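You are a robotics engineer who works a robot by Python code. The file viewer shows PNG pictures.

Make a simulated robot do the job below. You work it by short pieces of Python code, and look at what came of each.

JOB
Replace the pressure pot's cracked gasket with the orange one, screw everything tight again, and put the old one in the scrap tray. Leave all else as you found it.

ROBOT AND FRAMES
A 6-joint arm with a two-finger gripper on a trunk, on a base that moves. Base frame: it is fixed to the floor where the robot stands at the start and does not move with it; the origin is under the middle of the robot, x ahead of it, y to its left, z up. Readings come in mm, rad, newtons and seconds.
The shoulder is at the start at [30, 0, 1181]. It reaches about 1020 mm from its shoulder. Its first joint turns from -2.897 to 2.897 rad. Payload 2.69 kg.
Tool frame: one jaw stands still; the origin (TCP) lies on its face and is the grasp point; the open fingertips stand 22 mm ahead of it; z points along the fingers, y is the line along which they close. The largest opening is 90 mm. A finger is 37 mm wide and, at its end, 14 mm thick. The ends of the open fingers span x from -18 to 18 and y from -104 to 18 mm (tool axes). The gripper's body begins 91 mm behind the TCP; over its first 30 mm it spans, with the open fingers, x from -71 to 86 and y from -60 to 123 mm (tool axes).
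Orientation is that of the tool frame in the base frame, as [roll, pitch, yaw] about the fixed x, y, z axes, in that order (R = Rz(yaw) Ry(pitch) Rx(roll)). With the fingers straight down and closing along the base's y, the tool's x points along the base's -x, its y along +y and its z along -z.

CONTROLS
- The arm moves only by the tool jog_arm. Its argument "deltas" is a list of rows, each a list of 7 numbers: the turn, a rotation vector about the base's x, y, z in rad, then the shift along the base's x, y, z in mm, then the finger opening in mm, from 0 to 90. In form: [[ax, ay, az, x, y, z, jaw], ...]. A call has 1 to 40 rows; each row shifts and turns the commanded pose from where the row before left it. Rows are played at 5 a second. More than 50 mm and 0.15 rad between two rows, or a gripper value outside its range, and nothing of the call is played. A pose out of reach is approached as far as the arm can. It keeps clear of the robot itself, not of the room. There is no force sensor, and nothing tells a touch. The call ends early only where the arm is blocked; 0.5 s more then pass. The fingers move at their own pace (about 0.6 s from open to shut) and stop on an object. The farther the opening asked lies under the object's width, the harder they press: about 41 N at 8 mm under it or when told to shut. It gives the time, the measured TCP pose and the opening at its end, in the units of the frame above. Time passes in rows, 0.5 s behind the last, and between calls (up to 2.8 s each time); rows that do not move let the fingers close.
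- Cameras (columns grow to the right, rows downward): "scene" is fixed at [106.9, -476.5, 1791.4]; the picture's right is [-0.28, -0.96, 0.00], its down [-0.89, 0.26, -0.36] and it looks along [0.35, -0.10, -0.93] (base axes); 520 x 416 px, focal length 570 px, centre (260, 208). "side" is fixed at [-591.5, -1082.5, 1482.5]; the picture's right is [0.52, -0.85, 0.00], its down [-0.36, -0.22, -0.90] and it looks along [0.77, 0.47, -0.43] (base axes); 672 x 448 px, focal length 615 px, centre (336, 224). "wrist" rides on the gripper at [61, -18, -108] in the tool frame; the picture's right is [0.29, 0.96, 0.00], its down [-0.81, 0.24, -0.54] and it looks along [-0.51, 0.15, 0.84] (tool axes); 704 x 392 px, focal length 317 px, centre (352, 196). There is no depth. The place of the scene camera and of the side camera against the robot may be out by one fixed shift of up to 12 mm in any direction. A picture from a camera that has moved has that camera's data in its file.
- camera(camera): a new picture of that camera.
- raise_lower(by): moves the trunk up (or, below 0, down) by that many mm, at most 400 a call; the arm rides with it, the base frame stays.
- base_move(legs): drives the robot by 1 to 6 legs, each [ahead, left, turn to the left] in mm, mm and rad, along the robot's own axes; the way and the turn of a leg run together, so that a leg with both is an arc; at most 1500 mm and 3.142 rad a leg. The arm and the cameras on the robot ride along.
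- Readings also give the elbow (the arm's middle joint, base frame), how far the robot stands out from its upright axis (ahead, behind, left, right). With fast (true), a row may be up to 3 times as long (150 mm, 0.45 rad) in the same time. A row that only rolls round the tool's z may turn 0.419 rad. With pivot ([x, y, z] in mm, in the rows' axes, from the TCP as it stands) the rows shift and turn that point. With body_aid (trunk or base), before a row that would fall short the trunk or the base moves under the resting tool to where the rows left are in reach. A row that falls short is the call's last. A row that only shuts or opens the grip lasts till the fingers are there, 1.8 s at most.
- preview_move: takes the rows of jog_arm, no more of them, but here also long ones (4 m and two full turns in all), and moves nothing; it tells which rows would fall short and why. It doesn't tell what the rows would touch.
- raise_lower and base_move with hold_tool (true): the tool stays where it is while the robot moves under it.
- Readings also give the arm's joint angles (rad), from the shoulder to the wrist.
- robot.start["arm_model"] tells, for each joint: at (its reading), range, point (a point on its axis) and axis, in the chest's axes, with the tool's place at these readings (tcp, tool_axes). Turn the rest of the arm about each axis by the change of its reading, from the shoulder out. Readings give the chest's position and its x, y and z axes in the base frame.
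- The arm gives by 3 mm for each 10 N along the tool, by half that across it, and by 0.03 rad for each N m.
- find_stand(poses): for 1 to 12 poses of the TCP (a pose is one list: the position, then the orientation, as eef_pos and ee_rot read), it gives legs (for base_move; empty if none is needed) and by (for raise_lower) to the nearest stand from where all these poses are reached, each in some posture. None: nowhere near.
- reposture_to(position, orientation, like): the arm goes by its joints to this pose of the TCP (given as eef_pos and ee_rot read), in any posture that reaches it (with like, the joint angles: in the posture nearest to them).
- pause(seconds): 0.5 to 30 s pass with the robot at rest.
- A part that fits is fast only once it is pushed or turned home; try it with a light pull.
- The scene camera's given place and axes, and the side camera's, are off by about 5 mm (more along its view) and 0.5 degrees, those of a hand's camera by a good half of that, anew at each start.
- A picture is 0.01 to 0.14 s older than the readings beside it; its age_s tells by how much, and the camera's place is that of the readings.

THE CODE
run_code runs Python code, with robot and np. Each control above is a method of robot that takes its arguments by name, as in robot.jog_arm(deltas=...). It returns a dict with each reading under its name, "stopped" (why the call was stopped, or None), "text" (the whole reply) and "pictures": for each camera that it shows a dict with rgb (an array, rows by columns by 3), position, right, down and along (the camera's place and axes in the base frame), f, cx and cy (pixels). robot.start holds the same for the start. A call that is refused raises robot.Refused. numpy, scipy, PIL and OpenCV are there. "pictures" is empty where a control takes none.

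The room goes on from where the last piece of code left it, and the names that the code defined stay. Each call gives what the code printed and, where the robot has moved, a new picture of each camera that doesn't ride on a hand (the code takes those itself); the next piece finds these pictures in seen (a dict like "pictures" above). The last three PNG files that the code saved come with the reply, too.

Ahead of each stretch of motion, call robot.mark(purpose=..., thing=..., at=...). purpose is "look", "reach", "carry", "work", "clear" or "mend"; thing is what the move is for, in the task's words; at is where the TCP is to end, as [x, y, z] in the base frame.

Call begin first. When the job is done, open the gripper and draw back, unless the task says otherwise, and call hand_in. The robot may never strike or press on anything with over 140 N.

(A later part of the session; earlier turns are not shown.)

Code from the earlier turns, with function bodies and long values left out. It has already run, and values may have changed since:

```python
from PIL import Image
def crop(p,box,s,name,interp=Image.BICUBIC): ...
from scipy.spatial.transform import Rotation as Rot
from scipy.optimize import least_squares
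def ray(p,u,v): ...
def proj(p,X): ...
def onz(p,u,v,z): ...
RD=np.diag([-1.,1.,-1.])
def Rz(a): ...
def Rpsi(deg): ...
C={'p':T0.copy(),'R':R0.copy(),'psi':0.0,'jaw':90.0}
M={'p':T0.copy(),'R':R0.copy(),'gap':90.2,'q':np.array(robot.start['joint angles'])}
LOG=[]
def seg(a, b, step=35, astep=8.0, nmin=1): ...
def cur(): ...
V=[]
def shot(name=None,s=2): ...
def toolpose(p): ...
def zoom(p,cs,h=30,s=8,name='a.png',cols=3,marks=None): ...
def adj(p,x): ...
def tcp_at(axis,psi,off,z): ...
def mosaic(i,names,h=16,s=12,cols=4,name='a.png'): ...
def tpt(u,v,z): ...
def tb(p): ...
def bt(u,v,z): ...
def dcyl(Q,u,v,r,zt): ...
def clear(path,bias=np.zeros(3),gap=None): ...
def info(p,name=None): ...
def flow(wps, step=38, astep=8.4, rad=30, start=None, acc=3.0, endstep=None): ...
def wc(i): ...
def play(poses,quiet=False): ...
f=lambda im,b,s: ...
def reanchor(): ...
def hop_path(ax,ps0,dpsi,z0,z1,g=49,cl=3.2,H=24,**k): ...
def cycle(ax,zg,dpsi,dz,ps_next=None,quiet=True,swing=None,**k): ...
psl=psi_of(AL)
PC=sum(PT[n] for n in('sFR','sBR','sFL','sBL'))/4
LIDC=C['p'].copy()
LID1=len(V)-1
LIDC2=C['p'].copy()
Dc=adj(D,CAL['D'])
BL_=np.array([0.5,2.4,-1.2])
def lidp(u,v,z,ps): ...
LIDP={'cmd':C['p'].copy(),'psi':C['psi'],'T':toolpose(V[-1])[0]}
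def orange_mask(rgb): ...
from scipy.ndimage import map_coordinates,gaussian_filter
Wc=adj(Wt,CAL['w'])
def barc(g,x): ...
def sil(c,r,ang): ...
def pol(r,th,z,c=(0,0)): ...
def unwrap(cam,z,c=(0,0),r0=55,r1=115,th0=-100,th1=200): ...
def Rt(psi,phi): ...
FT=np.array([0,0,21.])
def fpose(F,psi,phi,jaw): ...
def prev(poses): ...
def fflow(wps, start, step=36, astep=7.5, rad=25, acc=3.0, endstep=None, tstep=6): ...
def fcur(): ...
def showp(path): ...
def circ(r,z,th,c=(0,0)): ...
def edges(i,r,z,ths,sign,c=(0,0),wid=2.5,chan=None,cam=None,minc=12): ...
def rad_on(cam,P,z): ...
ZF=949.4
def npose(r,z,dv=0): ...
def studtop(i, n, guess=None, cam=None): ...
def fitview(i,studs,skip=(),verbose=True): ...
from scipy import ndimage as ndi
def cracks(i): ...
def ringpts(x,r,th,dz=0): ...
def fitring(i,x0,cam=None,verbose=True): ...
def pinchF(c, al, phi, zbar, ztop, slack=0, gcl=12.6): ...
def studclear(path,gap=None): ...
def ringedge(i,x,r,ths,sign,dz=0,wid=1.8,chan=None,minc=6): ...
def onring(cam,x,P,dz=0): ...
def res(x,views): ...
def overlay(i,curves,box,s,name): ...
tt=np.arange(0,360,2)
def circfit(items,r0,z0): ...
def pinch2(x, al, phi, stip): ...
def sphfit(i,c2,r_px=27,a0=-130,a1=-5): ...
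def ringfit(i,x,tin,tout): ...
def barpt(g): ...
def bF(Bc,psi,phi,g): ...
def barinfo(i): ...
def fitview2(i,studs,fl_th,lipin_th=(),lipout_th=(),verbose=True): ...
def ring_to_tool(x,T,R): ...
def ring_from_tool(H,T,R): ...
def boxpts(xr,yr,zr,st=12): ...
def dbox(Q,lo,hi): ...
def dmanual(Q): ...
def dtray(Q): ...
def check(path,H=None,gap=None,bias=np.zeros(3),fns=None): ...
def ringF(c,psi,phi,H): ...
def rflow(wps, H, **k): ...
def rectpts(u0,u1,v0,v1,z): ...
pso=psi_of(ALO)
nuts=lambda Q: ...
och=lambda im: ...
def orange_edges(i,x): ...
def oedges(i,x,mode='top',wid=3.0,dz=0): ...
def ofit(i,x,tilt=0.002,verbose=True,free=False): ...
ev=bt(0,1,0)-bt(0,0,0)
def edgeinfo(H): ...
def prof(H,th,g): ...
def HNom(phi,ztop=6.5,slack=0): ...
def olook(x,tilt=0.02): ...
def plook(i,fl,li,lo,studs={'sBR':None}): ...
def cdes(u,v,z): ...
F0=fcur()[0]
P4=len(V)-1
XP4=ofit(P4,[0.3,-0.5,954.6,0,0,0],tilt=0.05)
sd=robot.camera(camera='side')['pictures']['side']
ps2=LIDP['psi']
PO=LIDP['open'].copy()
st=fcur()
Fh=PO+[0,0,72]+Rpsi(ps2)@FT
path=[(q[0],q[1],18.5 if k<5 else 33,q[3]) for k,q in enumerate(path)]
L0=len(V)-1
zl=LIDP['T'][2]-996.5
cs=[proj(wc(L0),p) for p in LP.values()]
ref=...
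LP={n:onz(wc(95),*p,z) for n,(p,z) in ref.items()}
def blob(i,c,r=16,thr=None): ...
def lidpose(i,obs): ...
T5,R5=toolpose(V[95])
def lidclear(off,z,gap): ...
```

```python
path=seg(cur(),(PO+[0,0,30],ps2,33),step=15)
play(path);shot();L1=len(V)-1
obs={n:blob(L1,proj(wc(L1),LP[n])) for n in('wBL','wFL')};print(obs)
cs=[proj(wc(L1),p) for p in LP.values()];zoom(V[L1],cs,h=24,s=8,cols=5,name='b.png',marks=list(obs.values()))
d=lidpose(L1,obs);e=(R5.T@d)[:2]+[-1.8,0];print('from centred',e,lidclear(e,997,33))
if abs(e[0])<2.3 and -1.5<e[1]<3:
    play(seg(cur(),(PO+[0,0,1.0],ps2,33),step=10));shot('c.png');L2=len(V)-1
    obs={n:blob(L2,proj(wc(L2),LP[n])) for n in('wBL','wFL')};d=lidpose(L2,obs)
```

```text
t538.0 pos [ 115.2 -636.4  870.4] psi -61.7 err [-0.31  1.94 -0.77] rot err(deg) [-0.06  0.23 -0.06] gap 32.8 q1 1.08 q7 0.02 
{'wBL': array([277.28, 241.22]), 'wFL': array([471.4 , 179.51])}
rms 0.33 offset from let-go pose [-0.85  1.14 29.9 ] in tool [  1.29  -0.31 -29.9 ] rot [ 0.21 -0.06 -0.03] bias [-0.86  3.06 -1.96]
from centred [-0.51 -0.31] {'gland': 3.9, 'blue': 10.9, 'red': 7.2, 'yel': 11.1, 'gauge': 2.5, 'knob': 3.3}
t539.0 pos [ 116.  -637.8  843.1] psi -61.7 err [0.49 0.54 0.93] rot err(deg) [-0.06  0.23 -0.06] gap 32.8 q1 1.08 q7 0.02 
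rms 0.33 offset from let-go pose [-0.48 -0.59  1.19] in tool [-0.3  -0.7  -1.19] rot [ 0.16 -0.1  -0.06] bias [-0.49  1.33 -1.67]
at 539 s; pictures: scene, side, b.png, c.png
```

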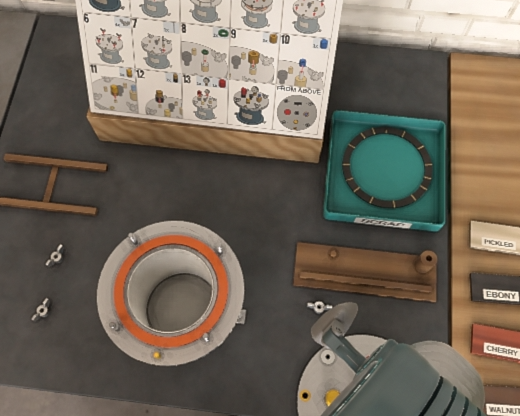

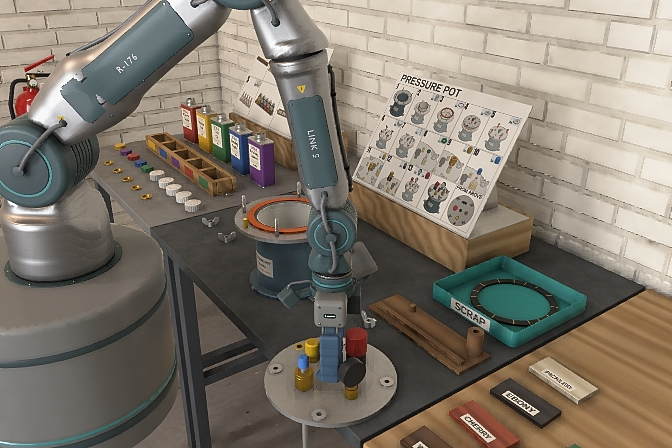

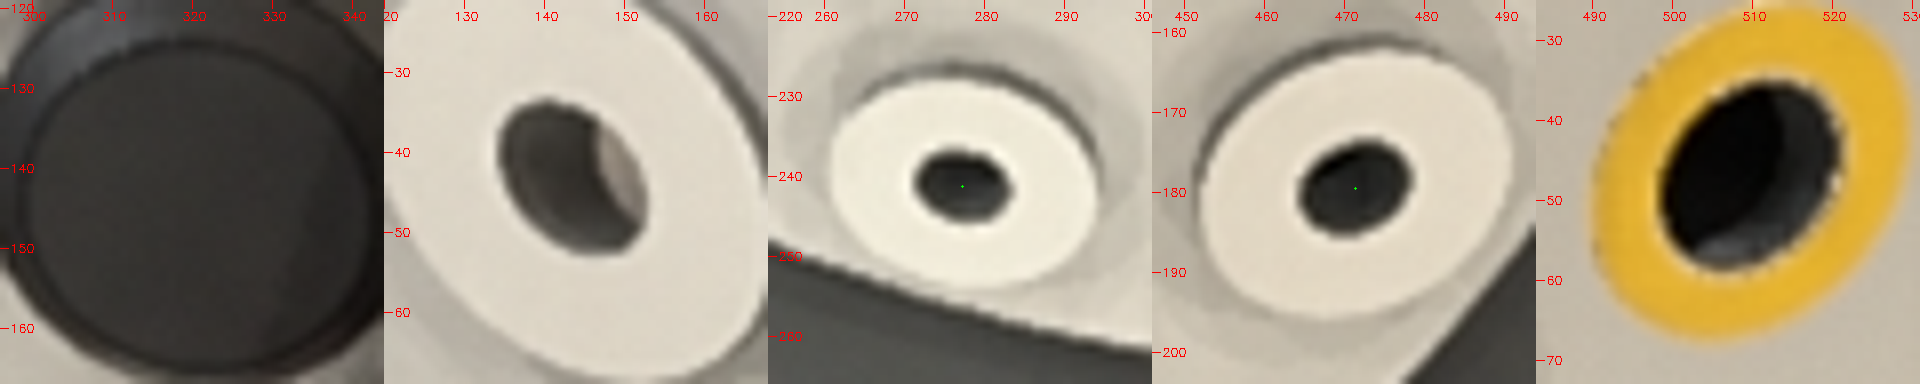

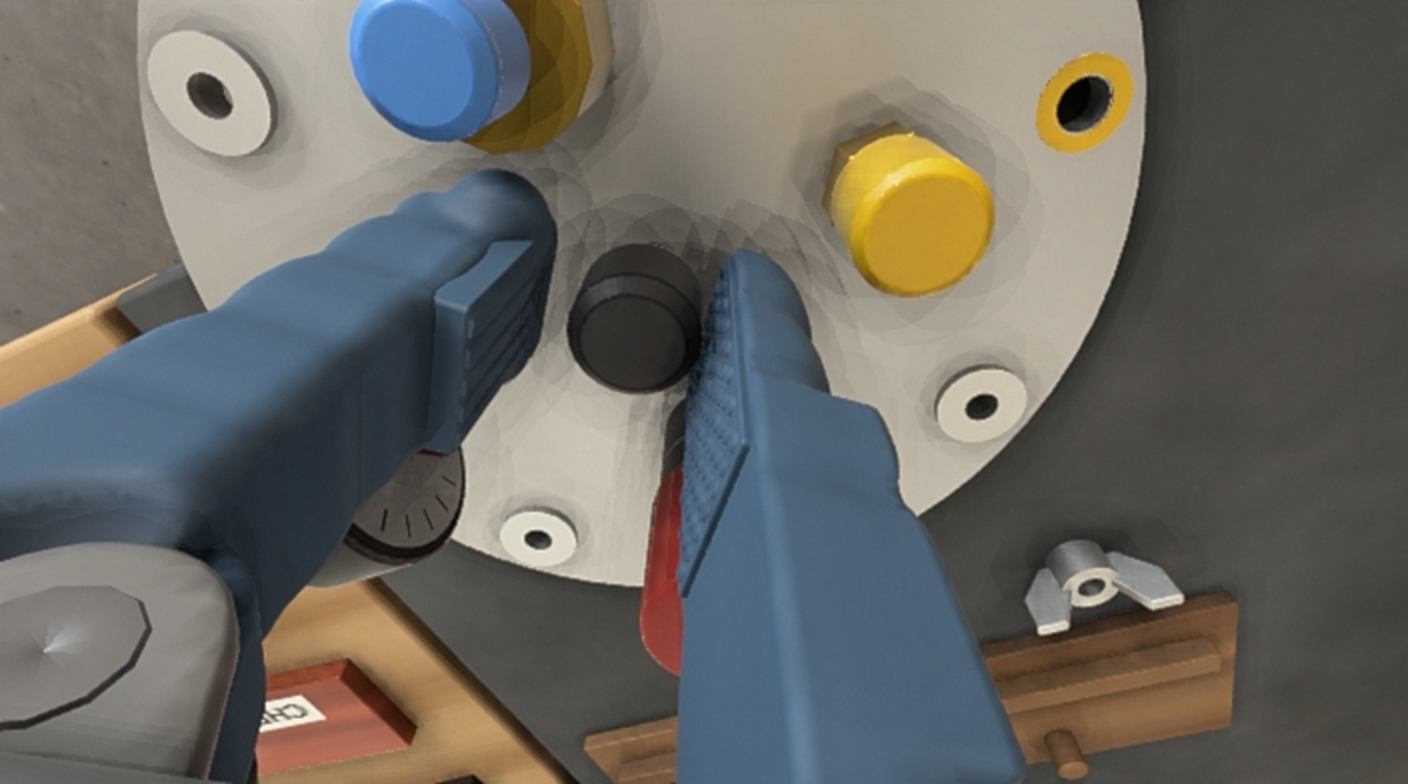

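```python
print(tpt(321,174,-4.0),tpt(317.3,168.3,-3.7))
Rr_=Rpsi(ps2);pg=C['p']+Rr_@np.array([1.3,-2.0,1.2])
play([((C['p']+pg)/2,ps2,33),(pg,ps2,33),(pg,ps2,12),(pg,ps2,12)])
shot('c.png');L3=len(V)-1
def feats(i,g):
    return {n:blob(i,c) for n,c in g.items()}
G_={'wBR':(108.5,52),'wBL':(272,270),'wFL':(492.5,204)}
for i in(LID1,93,L3): print(i,feats(i,G_))
Image.fromarray(np.hstack([V[93]['rgb'],V[L3]['rgb']])).save('a.png')
```

```text
[  0.35 -13.01  -4.  ] [  2.11 -14.88  -3.7 ]
t540.4 pos [ 112.  -635.9  842. ] psi -61.7 err [-1.11  2.24  1.03] rot err(deg) [ 0.07  0.23 -0.06] gap 25.2 q1 1.08 q7 0.01 
89 {'wBR': array([109.19,  52.5 ]), 'wBL': array([271.93, 271.01]), 'wFL': array([492.47, 203.94])}
93 {'wBR': array([110.19,  51.01]), 'wBL': array([271.83, 270.11]), 'wFL': array([492.53, 204.88])}
127 {'wBR': array([108.18,  54.69]), 'wBL': array([270.77, 273.11]), 'wFL': array([491.23, 207.27])}
at 540 s; pictures: scene, side, c.png, a.png
```

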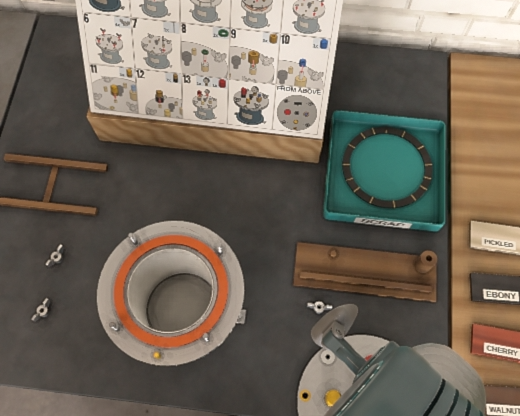

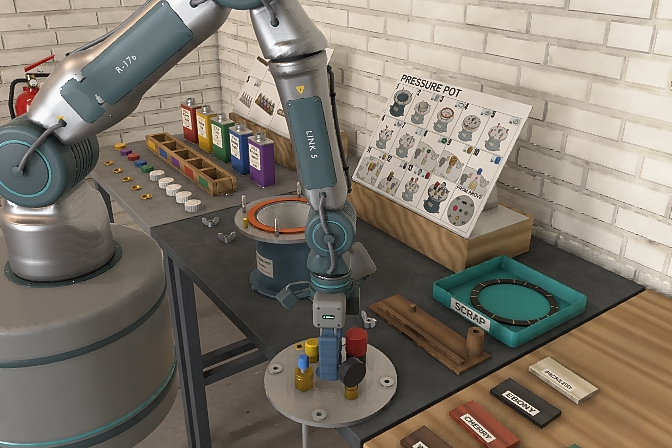

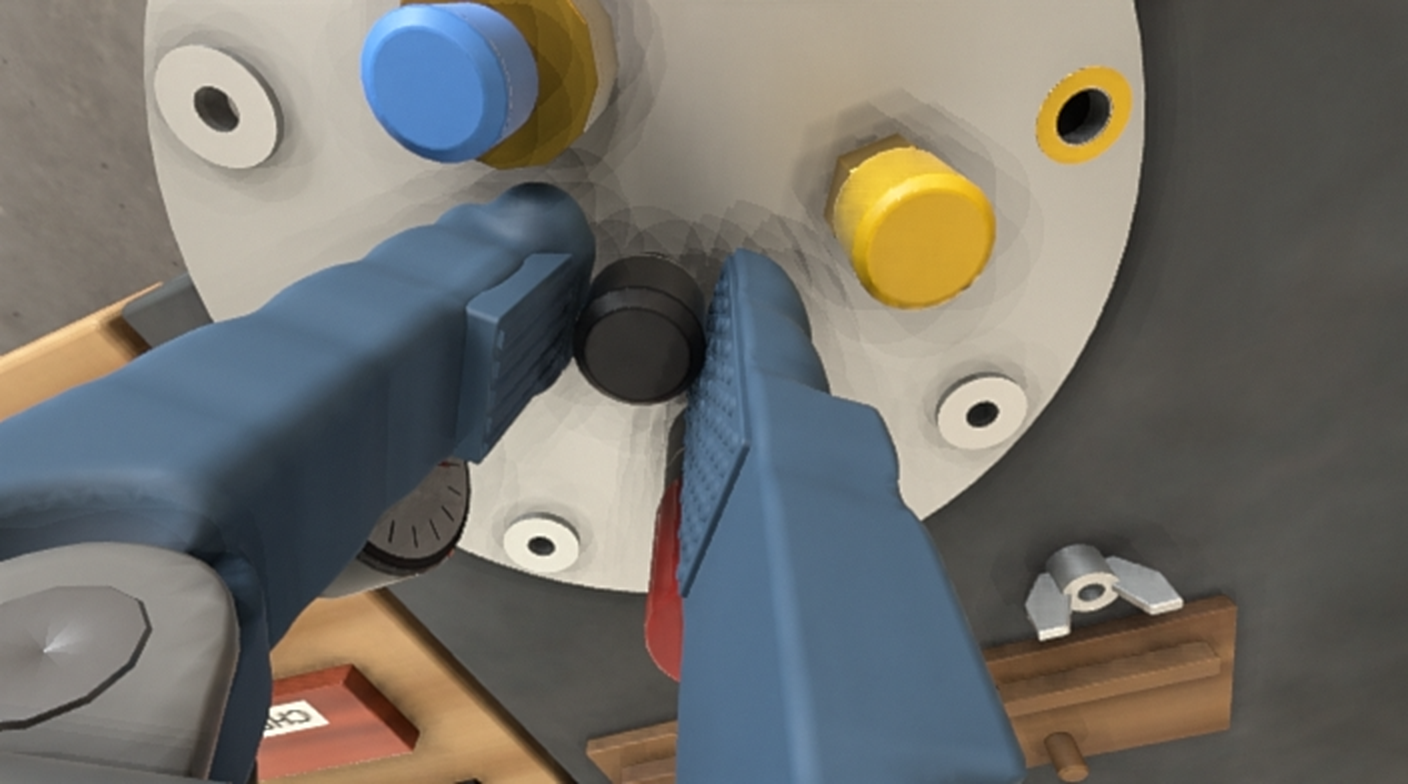

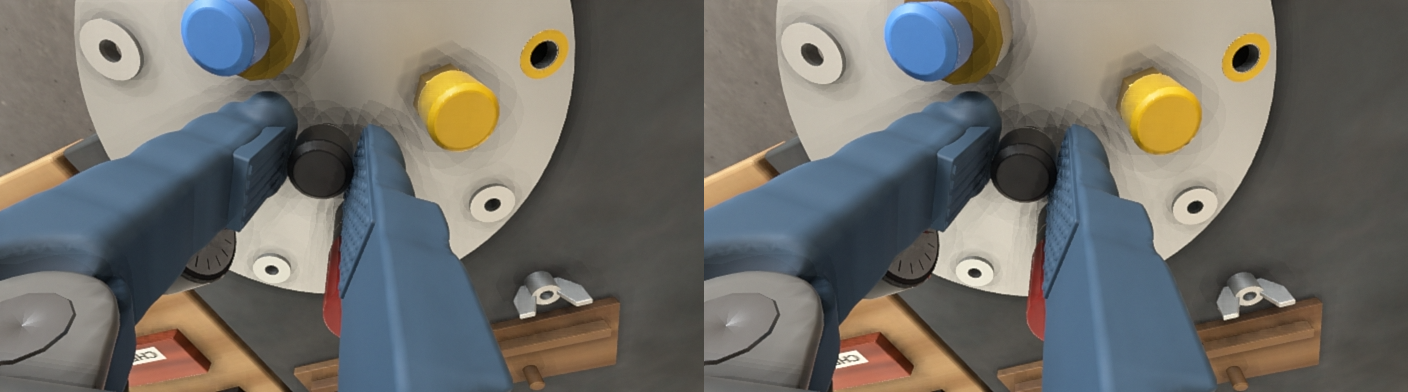

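```python
print(LIDC,LIDC2,psl,BL_,[ (i,toolpose(V[i])[0]) for i in range(86,93)])
robot.mark(purpose='carry',thing='lid',at=[330.5,-382.0,997.0])
p0=C['p'].copy();eu_=bt(1,0,0)-bt(0,0,0)
play([(p0+[0,0,h]-eu_*a,ps2,12) for h,a in((2,0),(6,0.5),(12,2.5))],True)
shot('c.png');L4=len(V)-1;print(M['gap'],feats(L4,G_))
path=flow([lidp(-128,-320,900,ps2),lidp(-128,-320,1120,ps2),lidp(-15,-110,1184,psl-12),lidp(0,0,1184,psl),lidp(0,0,1165,psl)],step=24,astep=6,rad=[20,70,50,9],acc=3,endstep=4)
def tubeclear(path):
    o=999;o2=999
    for q in path:
        k=q[0]+BL_-Rpsi(q[1])[:,1]*13;tp=k+Rz(np.radians(q[1]-psl))@(bt(0,-52,0)-bt(0,0,0));Q=tb(np.array([tp+[0,0,-h] for h in np.arange(45,173,4)]))
        if np.hypot(*tb(k)[:2])>6: o=min(o,dcyl(Q,0,0,110,987)-5)
        o2=min(o2,dbox(Q,(-158.5,-460,740),(500,420,799))-5)
    return o,o2
print(len(path),tubeclear(path));prev(path)
```

```text
[ 330.71 -384.14  997.27] [ 330.71 -384.14 1051.27] 28.27015541513356 [ 0.5  2.4 -1.2] [(86, array([ 327.2 , -381.86,  996.16])), (87, array([ 328.69, -381.47,  995.83])), (88, array([ 330.54, -382.28, 1003.43])), (89, array([ 328.68, -381.34, 1024.12])), (90, array([ 331.12, -381.61, 1049.51])), (91, array([ 331.62, -381.55, 1174.29])), (92, array([ 111.44, -636.66,  856.37]))]
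25.2 {'wBR': array([108.56,  54.32]), 'wBL': array([270.43, 273.17]), 'wFL': array([491.27, 207.77])}
31 (np.float64(23.0), np.float64(11.68459806048557))
every row is in reach
at 542 s; pictures: scene, side, c.png
```

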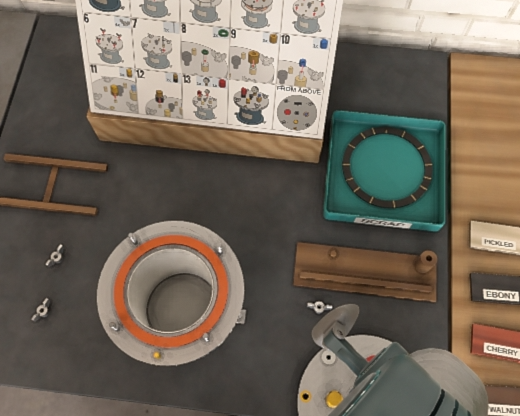

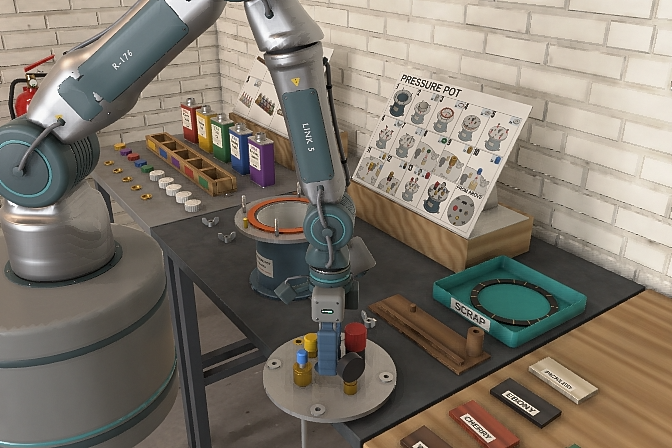

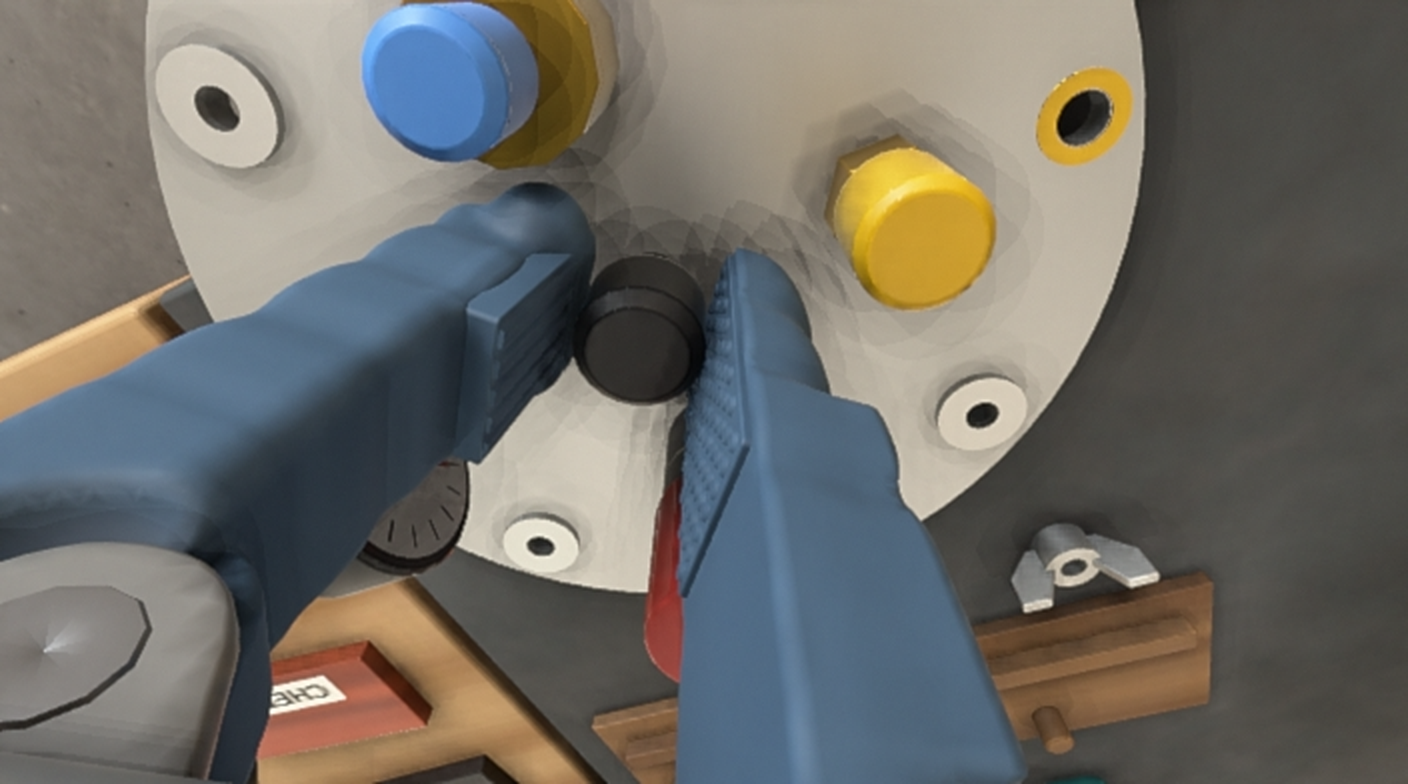

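```python
play(path)
shot('c.png');L5=len(V)-1;info(V[-1]);print(feats(L5,G_))
sd=robot.camera(camera='side')['pictures']['side'];SDa=sd;crop(sd,(215,60,365,255),7,'b.png')
Dn=dict(Dc);Dn['rgb']=sd['rgb']
T,R=toolpose(V[L5]);print('knob at',tb(T+R@[-0.8,-13,0]))
```

```text
t548.8 pos [ 330.8 -384.2 1166. ] psi 28.3 err [ 1.69  0.94 -0.17] rot err(deg) [-0.07  0.28 -0.34] gap 24.8 q1 0.29 q7 -0.77 
   settled [ 329.13 -384.85 1164.87] err [ 0.02  0.29 -1.3 ] yaw err 0.10 
{'wBR': array([108.88,  52.83]), 'wBL': array([268.88, 274.08]), 'wFL': array([489.99, 209.23])}
knob at [   0.88   -1.53 1164.85]
at 549 s; pictures: scene, side, c.png, b.png
```

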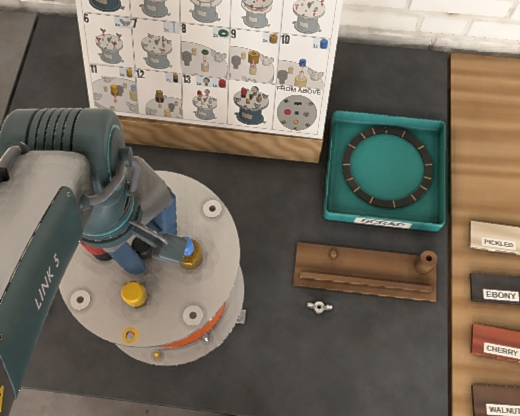

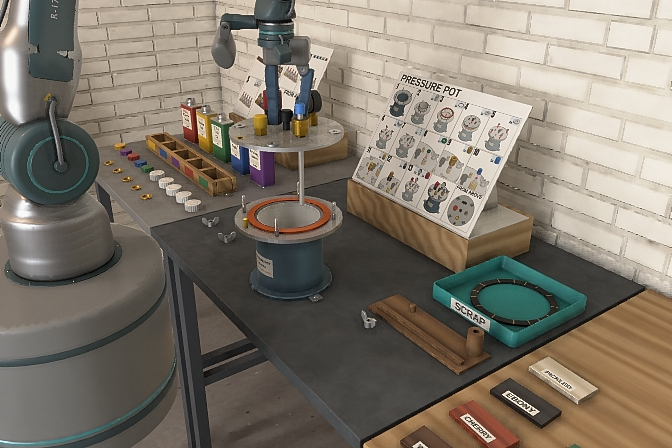

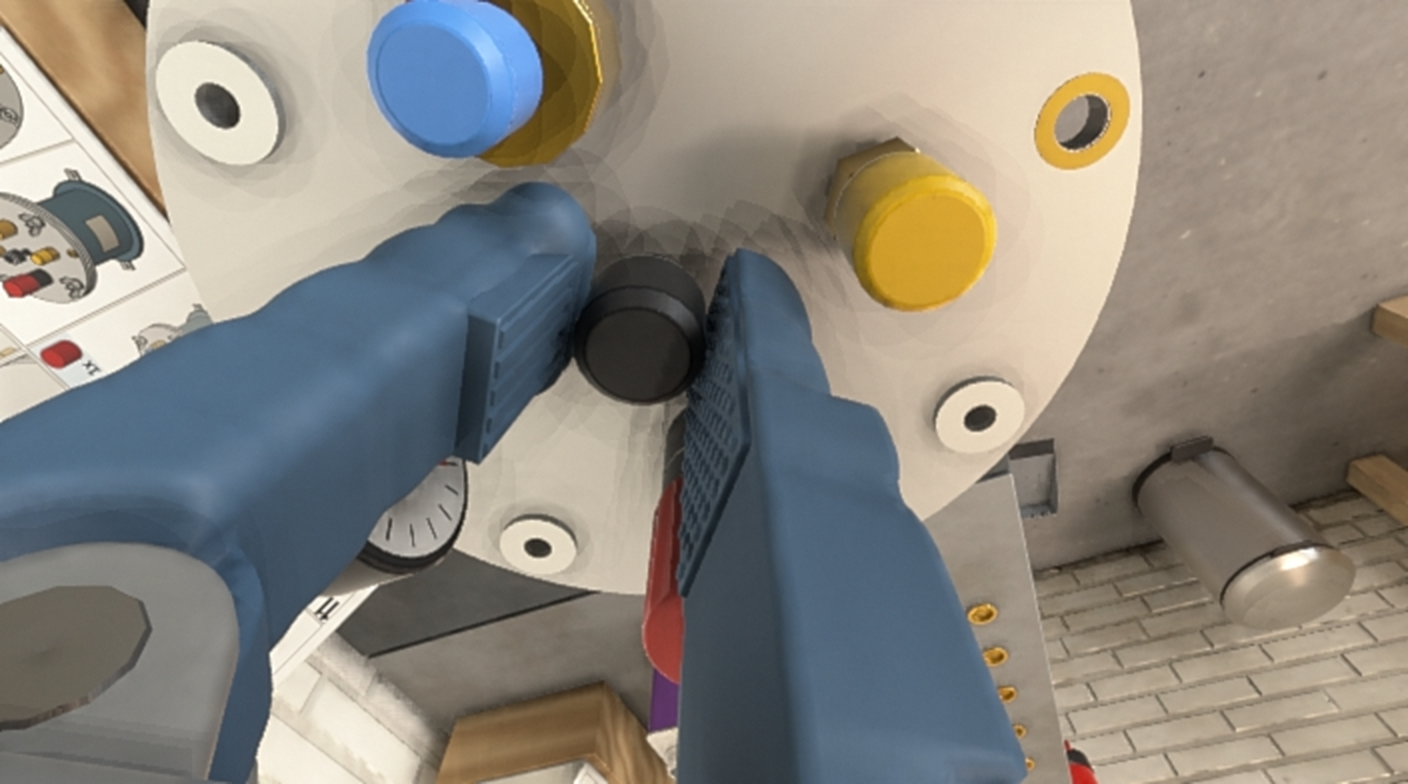

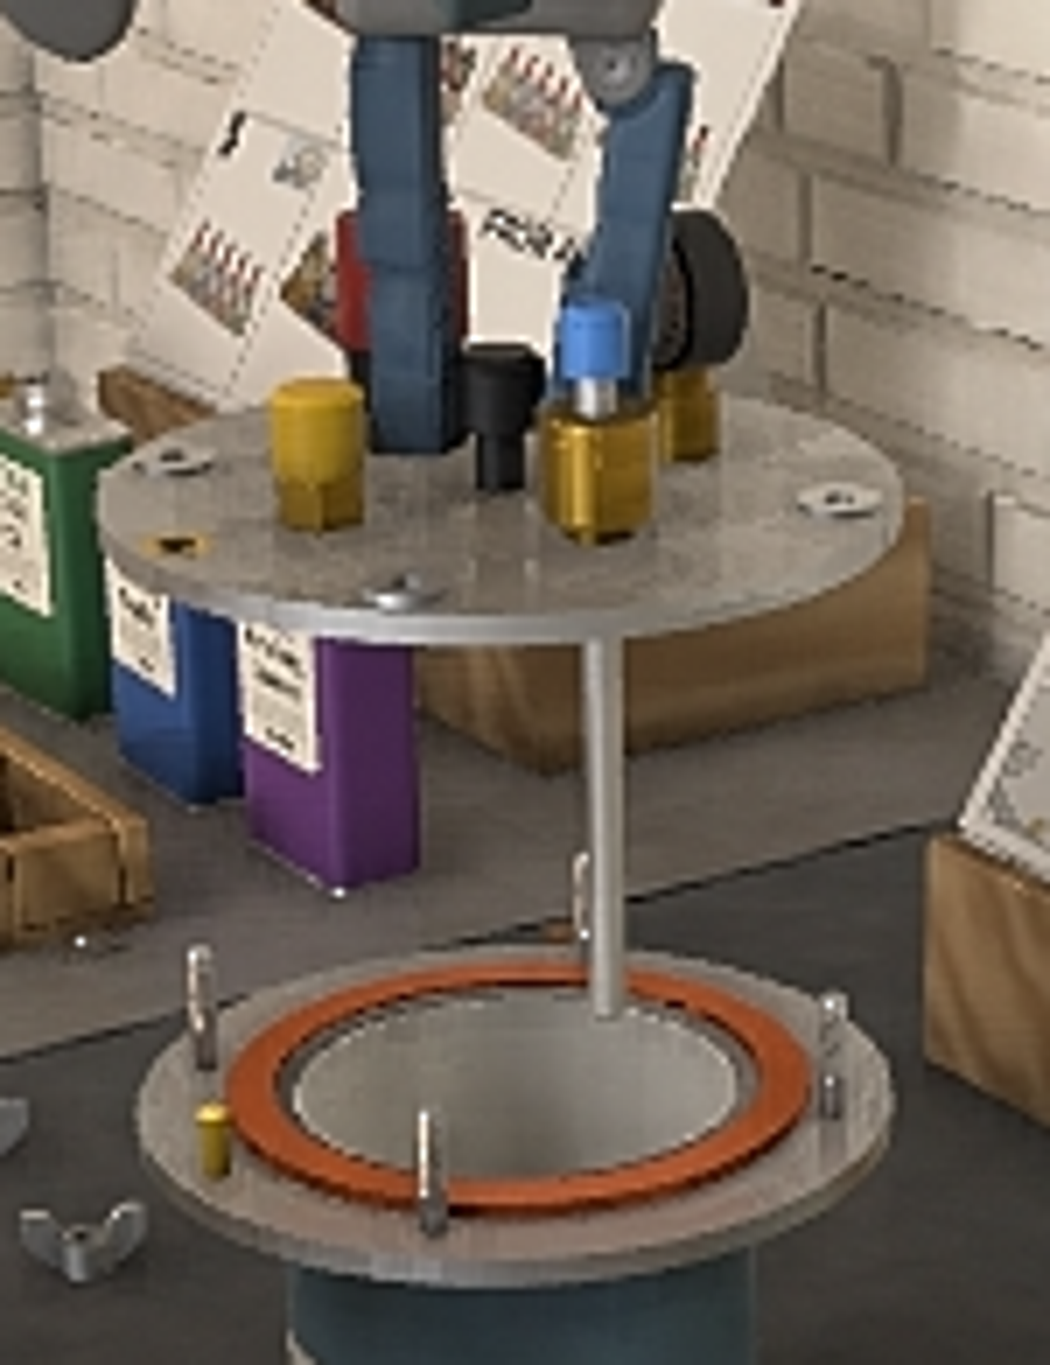

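```python
TB=np.stack([bt(1,0,0)-bt(0,0,0),bt(0,1,0)-bt(0,0,0),[0,0,1]],1)
R0=Rpsi(psl).T@TB   # lid axes in the tool frame, nominal
def lid2tool(y,P): return (np.atleast_2d(P)@Rot.from_rotvec(y[3:6]).as_matrix().T)@R0.T+y[:3]
def lcirc(c,r,z,th): th=np.radians(np.atleast_1d(th));return np.stack([c[0]+r*np.cos(th),c[1]+r*np.sin(th),z+0*th],1)
def ledge(i,y,c,r,z,ths,sign,wid,chan=None,minc=8):
    im=V[i]['rgb'].astype(float);g=im.mean(2) if chan is None else chan(im);out=[]
    for t in ths:
        a,b=lid2tool(y,lcirc(c,r-wid,z,t)),lid2tool(y,lcirc(c,r+wid,z,t));Q=proj(Wc,a+np.linspace(0,1,80)[:,None]*(b-a))
        if Q[:,0].min()<2 or Q[:,0].max()>702 or Q[:,1].min()<2 or Q[:,1].max()>390: continue
        col=np.stack([map_coordinates(im[...,k],[Q[:,1]-.5,Q[:,0]-.5],order=1) for k in range(3)],1)
        if ((col[:,2]-col[:,0])>15).any(): continue
        d=np.gradient(gaussian_filter(map_coordinates(g,[Q[:,1]-.5,Q[:,0]-.5],order=1),3))*sign*40/wid;k=np.argmax(d)
        if 5<k<74 and d[k]>minc: out.append(Q[k])
    return np.array(out).reshape(-1,2)
def onlid(y,P,z):
    Rl=R0@Rot.from_rotvec(y[3:6]).as_matrix();o=Rl.T@(Wc['position']-y[:3]);out=[]
    for u,v in P:
        d=Rl.T@ray(Wc,u,v)[1];out.append((o+d*(z-o[2])/d[2])[:2])
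    return np.array(out).reshape(-1,2)
WS={'wBR':(66.3,-66.3),'wBL':(66.3,66.3),'wFL':(-66.3,66.3)}
ych=lambda im:(im[...,0]+im[...,1])/2-im[...,2]
def lidfit(i,y=None,washers=True,verbose=True,zw=1.8):
    y=np.array([0.3,-13,33,0,0,0.]) if y is None else y.copy();a12=np.arange(0,360,12)
    for it in range(4):
        w=(2.6,1.8,1.3,1.3)[it];F={}
        for n,c in WS.items():
            if washers: F[n]=(ledge(i,y,c,4.4,zw,a12,1,w),c,4.4,zw)
        F['pin']=(ledge(i,y,(-97,0),10,0.1,a12,-1,w,ych),(-97,0),10,0.1)
        F['rim']=(ledge(i,y,(0,0),110,0,list(range(-62,-8,3))+list(range(25,62,3))+list(range(125,196,3)),-1,w+1),(0,0),110,0)
        def rs(p):
            o=[];rad={'pin':p[7],'rim':p[8]}
            for n,(P,c,r,z) in F.items():
                if len(P): o+=list((np.linalg.norm(onlid(p[:6],P,z)-c,axis=1)-rad.get(n,p[6]))/(0.5 if n[0]=='w' else 0.2))
            return np.r_[o,(p[6]-4.4)/0.3,(p[7]-10)/1,(p[8]-110)/0.1]
        s=least_squares(rs,np.r_[y,4.4,10,110],loss='soft_l1');y=s.x[:6]
    if verbose:
        print(i,'lid in tool',y[:3],'rot',np.degrees(y[3:]),'radii',s.x[6:],{n:len(v[0]) for n,v in F.items()},'med %.2f'%np.median(np.abs(s.fun)))
        for n,(P,c,r,z) in F.items():
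            if len(P)>8 and n!='rim':
                Q=onlid(y,P,z)-c;q=least_squares(lambda x:np.linalg.norm(Q-x[:2],axis=1)-x[2],[0,0,r],loss='soft_l1',f_scale=0.1).x;print('   ',n,q,end='')
        print()
    return y
Y89=lidfit(89);Y90=lidfit(90,Y89);YL4=lidfit(L4,Y89);YL5=lidfit(L5,YL4);Y87=lidfit(87,Y89,washers=False)
def lid_in_table(y,T,R):
    Rl=TB.T@R@R0@Rot.from_rotvec(y[3:6]).as_matrix();return tb(T+R@y[:3]),np.degrees(Rot.from_matrix(Rl).as_rotvec())
for i,y in((87,Y87),(89,Y89),(90,Y90),(L5,YL5)): print(i,lid_in_table(y,*toolpose(V[i])))
mosaic(87,['sBR','sBL','sFL','pin'],name='b.png')
```

```text
89 lid in tool [  0.41 -13.55  32.37] rot [-0.    0.09 -0.3 ] radii [  4.21   9.25 108.66] {'wBR': 30, 'wBL': 30, 'wFL': 30, 'pin': 30, 'rim': 45} med 0.43
    wBR [ 0.3  -0.03  4.26]    wBL [ 0.07 -0.2   4.16]    wFL [ 0.2  -0.44  4.15]    pin [-0.08  0.02  9.25]
90 lid in tool [  0.4  -13.57  32.42] rot [ 0.04  0.09 -0.29] radii [  4.2    9.19 108.7 ] {'wBR': 30, 'wBL': 30, 'wFL': 30, 'pin': 30, 'rim': 45} med 0.37
    wBR [ 0.31 -0.05  4.24]    wBL [ 0.08 -0.2   4.15]    wFL [ 0.16 -0.4   4.18]    pin [-0.07  0.02  9.18]
128 lid in tool [ -0.92 -13.48  31.81] rot [ 0.13  0.08 -0.67] radii [  4.16   9.28 108.75] {'wBR': 30, 'wBL': 30, 'wFL': 30, 'pin': 30, 'rim': 45} med 0.40
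    wBR [ 0.36 -0.14  4.28]    wBL [ 0.14 -0.07  4.09]    wFL [ 0.13 -0.46  4.11]    pin [-0.04  0.04  9.27]
129 lid in tool [ -1.18 -13.44  31.82] rot [ 0.45 -0.32 -1.17] radii [  4.19   9.23 108.73] {'wBR': 30, 'wBL': 30, 'wFL': 30, 'pin': 30, 'rim': 45} med 0.35
    wBR [ 0.31 -0.12  4.25]    wBL [ 0.05 -0.12  4.14]    wFL [ 0.13 -0.28  4.19]    pin [-0.04  0.02  9.23]
87 lid in tool [  0.57 -13.06  32.82] rot [ 0.13 -0.44 -0.26] radii [  4.4    9.34 108.94] {'pin': 30, 'rim': 45} med 0.35
    pin [-0.03  0.    9.34]
87 (array([ -1.78,   0.37, 962.96]), array([ 0.28, -0.26, -0.33]))
89 (array([ -1.25,   0.32, 991.72]), array([ 0.16,  0.09, -0.33]))
90 (array([   1.13,    1.01, 1017.07]), array([ 0.2,  0.1, -0.3]))
129 (array([   1.35,   -1.57, 1133.03]), array([ 0.35, -0.13, -1.06]))
{'sBR': array([65.77, 63.67]), 'sBL': array([262.55, 300.25]), 'sFL': array([507.59, 229.03]), 'pin': array([549.11,  54.07])}
at 549 s; pictures: b.png
```

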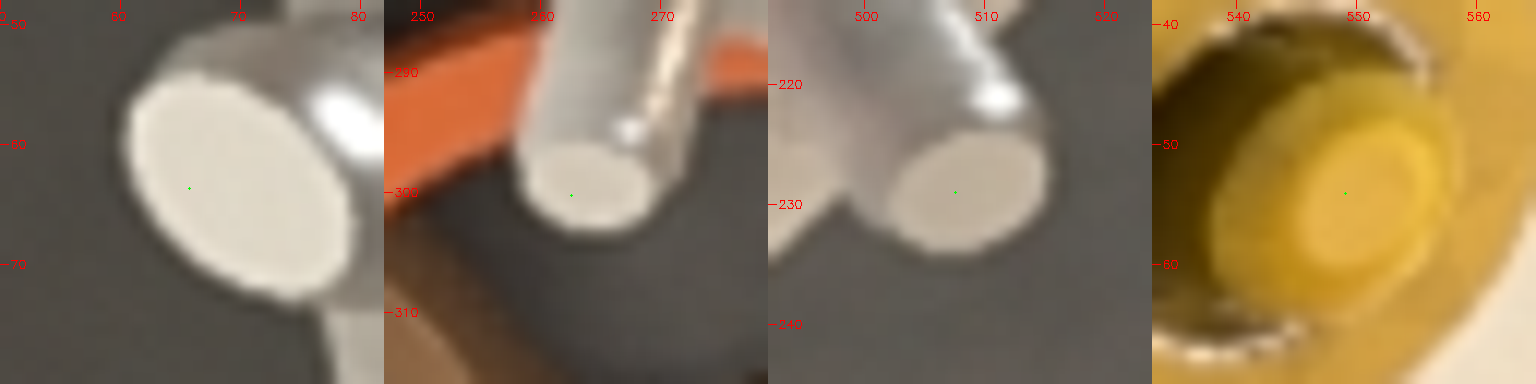

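```python
import inspect
print(BL_, WS, R0, TB)
p=shot('w.png'); i=len(V)-1; y=lidfit(i,YL5); T,R=toolpose(p); print(T, lid_in_table(y,T,R))
```

```text
[ 0.5  2.4 -1.2] {'wBR': (66.3, -66.3), 'wBL': (66.3, 66.3), 'wFL': (-66.3, 66.3)} [[-0.63 -0.78  0.  ]
 [-0.78  0.63  0.  ]
 [ 0.    0.   -1.  ]] [[ 0.92  0.39  0.  ]
 [-0.39  0.92  0.  ]
 [ 0.    0.    1.  ]]
130 lid in tool [ -1.15 -13.41  31.79] rot [ 0.45 -0.33 -1.18] radii [  4.19   9.29 108.7 ] {'wBR': 30, 'wBL': 30, 'wFL': 30, 'pin': 30, 'rim': 45} med 0.37
    wBR [ 0.32 -0.11  4.24]    wBL [ 0.04 -0.14  4.13]    wFL [ 0.15 -0.3   4.19]    pin [-0.04  0.02  9.29]
[ 329.13 -384.85 1164.87] (array([   1.32,   -1.57, 1133.06]), array([ 0.34, -0.14, -1.08]))
at 549 s; pictures: w.png
```

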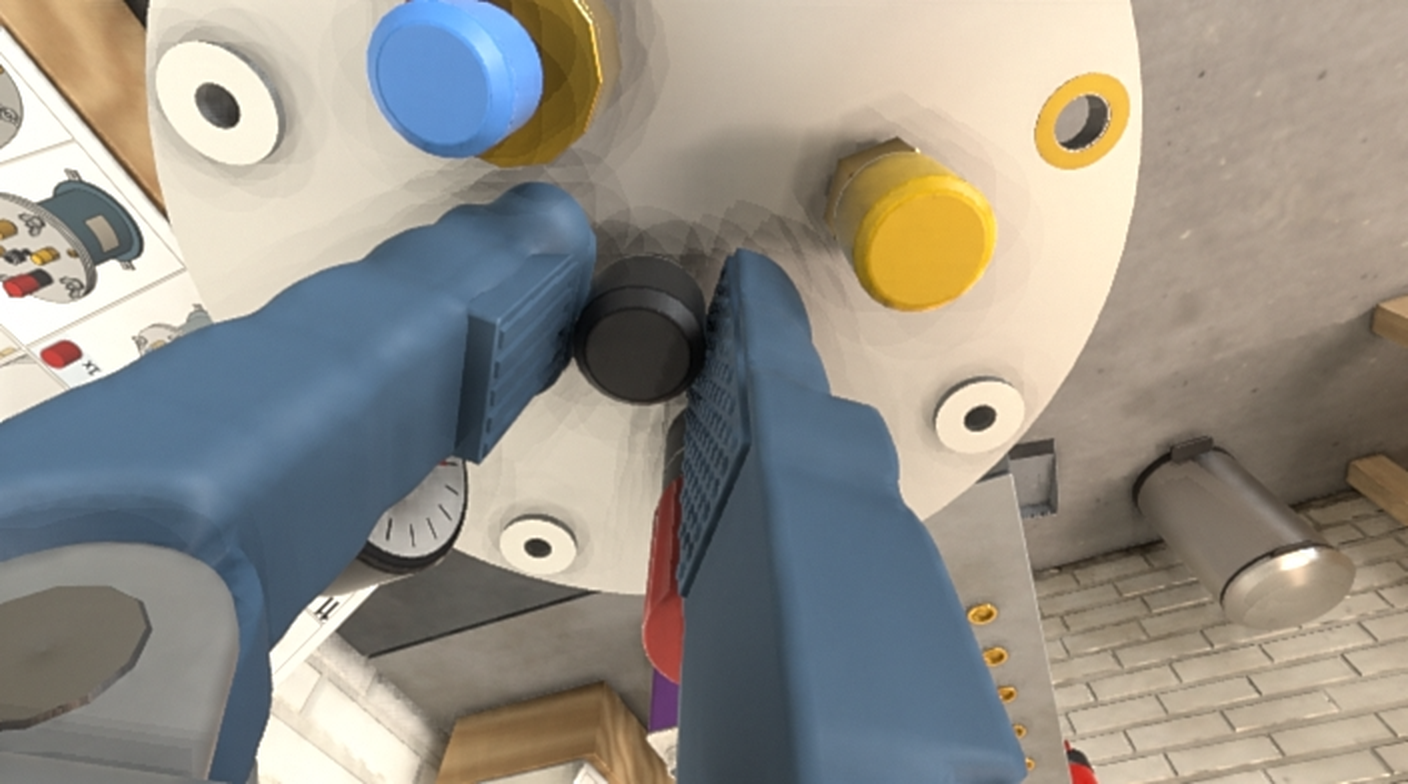

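```python
for i in range(86,93):
    p=V[i];T,R=toolpose(p)
    try:
        y=lidfit(i,Y89,verbose=False)
        print(i,'T',T,'Mread',p['T'],'gap',p['gap'],'y',y[:3],np.degrees(y[3:]),'table',lid_in_table(y,T,R),'dx',p.get('dx'))
        print('     yaw',np.degrees(Rot.from_matrix(R@RD.T).as_rotvec()))
    except Exception as e: print(i,e)
print(M['r']['robot x, y, heading'], M['q'])
for l in LOG[-60:]: print('%.0f'%l[0],l[1],'%.1f'%l[2],l[3]-l[1],np.degrees(l[4]),l[5])
ims=[f(V[i]['rgb'],(0,0,704,392),1) for i in (87,88,89,90)]
Image.fromarray(np.vstack([np.hstack(ims[:2]),np.hstack(ims[2:])])).save('a.png')
```

```text
86 T [ 327.2  -381.86  996.16] Mread [ 330.4 -382.   997.9] gap 34.0 y [ -1.08 -14.44  32.34] [ 0.11 -0.02 -0.12] table (array([ -0.7 ,  -0.14, 963.83]), array([ 0.26, -0.16, -0.15])) dx None
     yaw [ 0.03 -0.2  28.24]
87 T [ 328.69 -381.47  995.83] Mread [ 331.  -383.6  995.9] gap 25.4 y [  0.19 -13.47  32.26] [ 0.02 -0.02  0.01] table (array([ -1.21,   0.4 , 963.52]), array([ 0.17,  0.15, -0.06])) dx None
     yaw [ 0.22  0.05 28.2 ]
88 T [ 330.54 -382.28 1003.43] Mread [ 332.  -382.  1003.7] gap 25.4 y [  0.5  -13.37  32.58] [ 0.08 -0.1  -0.34] table (array([  0.47,   0.29, 970.75]), array([ 0.37,  0.2 , -0.37])) dx None
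     yaw [ 0.42  0.06 28.25]
89 T [ 328.68 -381.34 1024.12] Mread [ 331.1 -382.  1025.3] gap 25.4 y [  0.41 -13.55  32.37] [-0.    0.09 -0.3 ] table (array([ -1.25,   0.32, 991.72]), array([ 0.16,  0.09, -0.33])) dx None
     yaw [ 0.13 -0.1  28.24]
90 T [ 331.12 -381.61 1049.51] Mread [ 331.6 -382.2 1050.4] gap 25.4 y [  0.4  -13.57  32.42] [ 0.04  0.09 -0.29] table (array([   1.13,    1.01, 1017.07]), array([ 0.2,  0.1, -0.3])) dx None
     yaw [ 0.14 -0.09 28.27]
91 T [ 331.62 -381.55 1174.29] Mread [ 331.4 -381.3 1176.1] gap 25.4 y [  0.39 -13.55  32.4 ] [-0.03  0.03 -0.3 ] table (array([   1.57,    1.25, 1141.88]), array([ 0.1 , -0.  , -0.37])) dx None
     yaw [ 0.08 -0.1  28.21]
92 T [ 111.44 -636.66  856.37] Mread [ 112.1 -637.3  856.6] gap 25.4 y [  0.29 -13.53  32.54] [ 0.04  0.1  -0.29] table (array([-121.76, -320.68,  823.78]), array([  0.4 ,  -0.18, -90.25])) dx None
     yaw [  0.09  -0.34 -61.69]
[-116.6, -263.2, 0.006] [ 0.29  0.14  0.    2.   -0.    1.   -0.77]
381 [ 421.17 -335.66  992.53] 7.3 [ 0.33 -2.94  0.27] [-0.4   0.18 -0.02] 40.5
386 [ 426.47 -376.96  993.13] 187.3 [-0.87 -2.84  0.27] [ 0.22 -0.09 -0.08] 40.5
393 [ 421.17 -335.66  993.53] 7.3 [-0.27 -2.74  0.77] [-0.06  0.22  0.09] 40.5
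398 [ 426.47 -376.96  994.13] 187.3 [-0.77 -2.74  1.17] [0.02 0.12 0.03] 40.5
404 [ 421.17 -335.66  994.33] 7.3 [-0.67 -2.54  1.87] [-0.37  0.36 -0.08] 40.5
409 [ 426.47 -376.96  994.93] 187.3 [-0.37 -2.54  2.07] [ 0.24 -0.26 -0.02] 40.5
415 [ 421.17 -335.66  994.63] 7.3 [-1.37 -2.54  0.07] [-0.39  0.53 -0.08] 40.5
420 [ 426.47 -376.96  995.23] 187.3 [ 0.13 -2.84  0.67] [ 0.2   0.08 -0.2 ] 40.5
426 [ 421.17 -335.66  995.43] 7.3 [-0.67 -1.34  2.07] [-0.26  0.37  0.21] 40.5
431 [ 426.47 -376.96  999.93] 187.3 [-0.47 -1.64  1.47] [-0.19 -0.14  0.03] 40.5
437 [ 265.07 -638.76  833.03] 157.3 [-0.27 -1.94  0.17] [ 0.36  0.03 -0.14] 40.5
437 [ 265.07 -638.76  822.83] 157.3 [-0.97 -2.74  2.97] [ 0.42 -0.12 -0.2 ] 40.5
438 [ 263.67 -641.96  854.83] 157.3 [ 1.53  0.36 -0.83] [-0.08  0.04  0.03] 50.5
444 [ 327.47 -379.96 1088.03] 28.3 [-0.47 -3.74  1.87] [-0.18 -0.1  -0.14] 34.0
451 [ 327.47 -379.96 1088.03] 28.3 [ 0.83 -5.44  3.17] [-0.18 -0.1  -0.14] 34.0
454 [ 328.51 -381.04 1029.97] 28.3 [1.29 2.94 0.83] [-0.18 -0.1  -0.16] 34.0
456 [ 328.91 -383.24  997.27] 28.3 [1.49 1.24 0.63] [-0.18 -0.1  -0.16] 34.0
456 [ 330.71 -384.14  997.27] 28.3 [ 0.29  0.54 -1.37] [ 0.02 -0.12 -0.22] 25.4
458 [ 330.71 -384.14 1009.27] 28.3 [ 1.29  2.14 -5.57] [ 0.28  0.15 -0.22] 25.4
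460 [ 330.71 -384.14 1026.27] 28.3 [ 0.39  2.14 -0.97] [ 0.05 -0.17 -0.11] 25.4
462 [ 330.71 -384.14 1051.27] 28.3 [ 0.89  1.94 -0.87] [-0.   -0.07 -0.11] 25.4
465 [ 330.71 -384.14 1176.27] 28.3 [ 0.69  2.84 -0.17] [ 0.11 -0.01 -0.11] 25.4
471 [ 111.51 -638.84  857.17] -61.7 [ 0.59  1.54 -0.57] [-0.27 -0.11 -0.06] 25.4
473 [ 113.31 -639.54  839.67] -61.7 [-0.31  2.64  3.33] [-0.38  0.35 -0.06] 25.4
474 [ 115.51 -638.34  841.17] -61.7 [ 1.39  1.14 -0.47] [-0.38  0.35 -0.06] 33.2
478 [ 288.81 -349.34 1019.97] -135.2 [1.09 2.94 0.43] [ 0.02  0.02 -0.06] 26.8
480 [ 322.51 -485.24  982.77] -187.7 [ 0.29  0.74 -0.47] [ 0.4   0.04 -0.06] 26.8
482 [ 323.21 -477.74  971.97] -187.7 [ 0.89  0.74 -0.07] [ 0.22  0.01 -0.06] 26.8
483 [ 323.41 -476.34  978.07] -187.7 [ 0.29 -0.86 -1.67] [-0.01  0.04 -0.06] 26.8
484 [ 323.51 -475.34  982.87] -187.7 [1.89 1.34 0.23] [0.05 0.03 0.17] 26.8
490 [ 324.81 -460.94  993.77] -5.7 [ 1.89  2.94 -0.27] [ 0.03  0.01 -0.01] 17.4
492 [ 326.01 -465.64  974.37] -5.7 [0.59 0.74 1.03] [-0.18  0.37 -0.07] 17.4
493 [ 325.91 -466.84  971.57] -5.7 [-0.51  2.44 -0.17] [-0.18  0.37 -0.07] 1.1
494 [ 328.51 -460.44  969.87] -5.7 [1.29 1.74 1.23] [-0.13 -0.1  -0.35] 17.2
496 [ 329.01 -455.04  978.37] -5.7 [ 0.79  0.14 -0.47] [-0.44 -0.3  -0.35] 19.5
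498 [ 328.21 -463.34  976.77] -5.7 [ 1.09  2.34 -0.07] [-0.22  0.08 -0.41] 13.2
500 [ 327.81 -470.74 1038.27] -5.7 [-0.01  0.94 -1.87] [-0.49 -0.05 -0.35] 13.2
506 [ 462.71 -774.74  859.57] -152.7 [ 0.79  0.44 -3.57] [ 0.13  0.18 -0.12] 13.2
507 [ 460.41 -773.14  828.77] -152.7 [0.99 1.74 0.33] [ 0.19 -0.17 -0.12] 13.0
508 [ 460.41 -773.14  828.77] -152.7 [ 0.59  1.64 -0.27] [ 0.34  0.3  -0.12] 17.9
513 [ 610.81 -273.04  863.57] -22.7 [ 2.69  3.54 -0.57] [-0.3   0.14 -0.29] 22.7
514 [ 610.51 -279.54  830.07] -22.7 [0.79 2.24 0.53] [-0.26  0.24 -0.29] 18.4
516 [ 610.41 -278.94  826.37] -22.7 [1.29 1.34 1.63] [ 0.25 -0.03 -0.24] 12.1
517 [ 610.41 -278.94  856.37] -22.7 [0.29 1.64 0.03] [-0.15  0.2  -0.18] 9.9
520 [ 610.41 -278.94  827.87] -22.7 [1.09 3.14 0.63] [-0.26  0.37 -0.24] 19.6
521 [ 610.01 -282.74  827.57] -22.7 [1.89 1.84 0.63] [-0.4   0.29 -0.35] 19.6
522 [ 609.21 -284.64  828.47] -22.7 [ 2.79  1.94 -0.47] [-0.18  0.38 -0.29] 14.5
523 [ 609.21 -284.64  828.47] -22.7 [ 3.19  1.84 -0.57] [ 0.15 -0.01  0.11] 13.1
524 [ 609.21 -284.64  848.47] -22.7 [ 2.29  2.54 -0.47] [-0.07  0.33 -0.12] 13.1
529 [ 308.51 -461.94 1013.57] -22.7 [-0.01  3.54  1.03] [-0.07  0.19 -0.18] 13.1
530 [ 308.81 -462.34  978.27] -22.7 [0.69 3.04 0.23] [-0.23  0.14 -0.24] 13.1
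531 [ 308.41 -463.94  975.27] -22.7 [0.69 2.74 0.73] [-0.23  0.14 -0.24] 13.1
533 [ 308.11 -463.84  974.77] -22.7 [0.49 2.24 0.63] [-0.05  0.13 -0.29] 19.0
534 [ 309.31 -461.04  975.57] -22.7 [1.09 1.14 0.53] [-0.05  0.13 -0.29] 19.0
537 [ 115.51 -638.34  913.17] -61.7 [-0.61  3.34 -2.97] [-0.06  0.23 -0.06] 32.8
538 [ 115.51 -638.34  871.17] -61.7 [-0.31  1.94 -0.77] [-0.06  0.23 -0.06] 32.8
539 [ 115.51 -638.34  842.17] -61.7 [0.49 0.54 0.93] [-0.06  0.23 -0.06] 32.8
540 [ 113.11 -638.14  840.97] -61.7 [-1.11  2.24  1.03] [ 0.07  0.23 -0.06] 25.2
542 [ 110.81 -637.14  852.97] -61.7 [-0.71  1.54  2.43] [ 0.06 -0.11 -0.  ] 25.2
549 [ 329.11 -385.14 1166.17] 28.3 [ 1.69  0.94 -0.17] [-0.07  0.28 -0.34] 24.8
at 549 s; pictures: a.png
```

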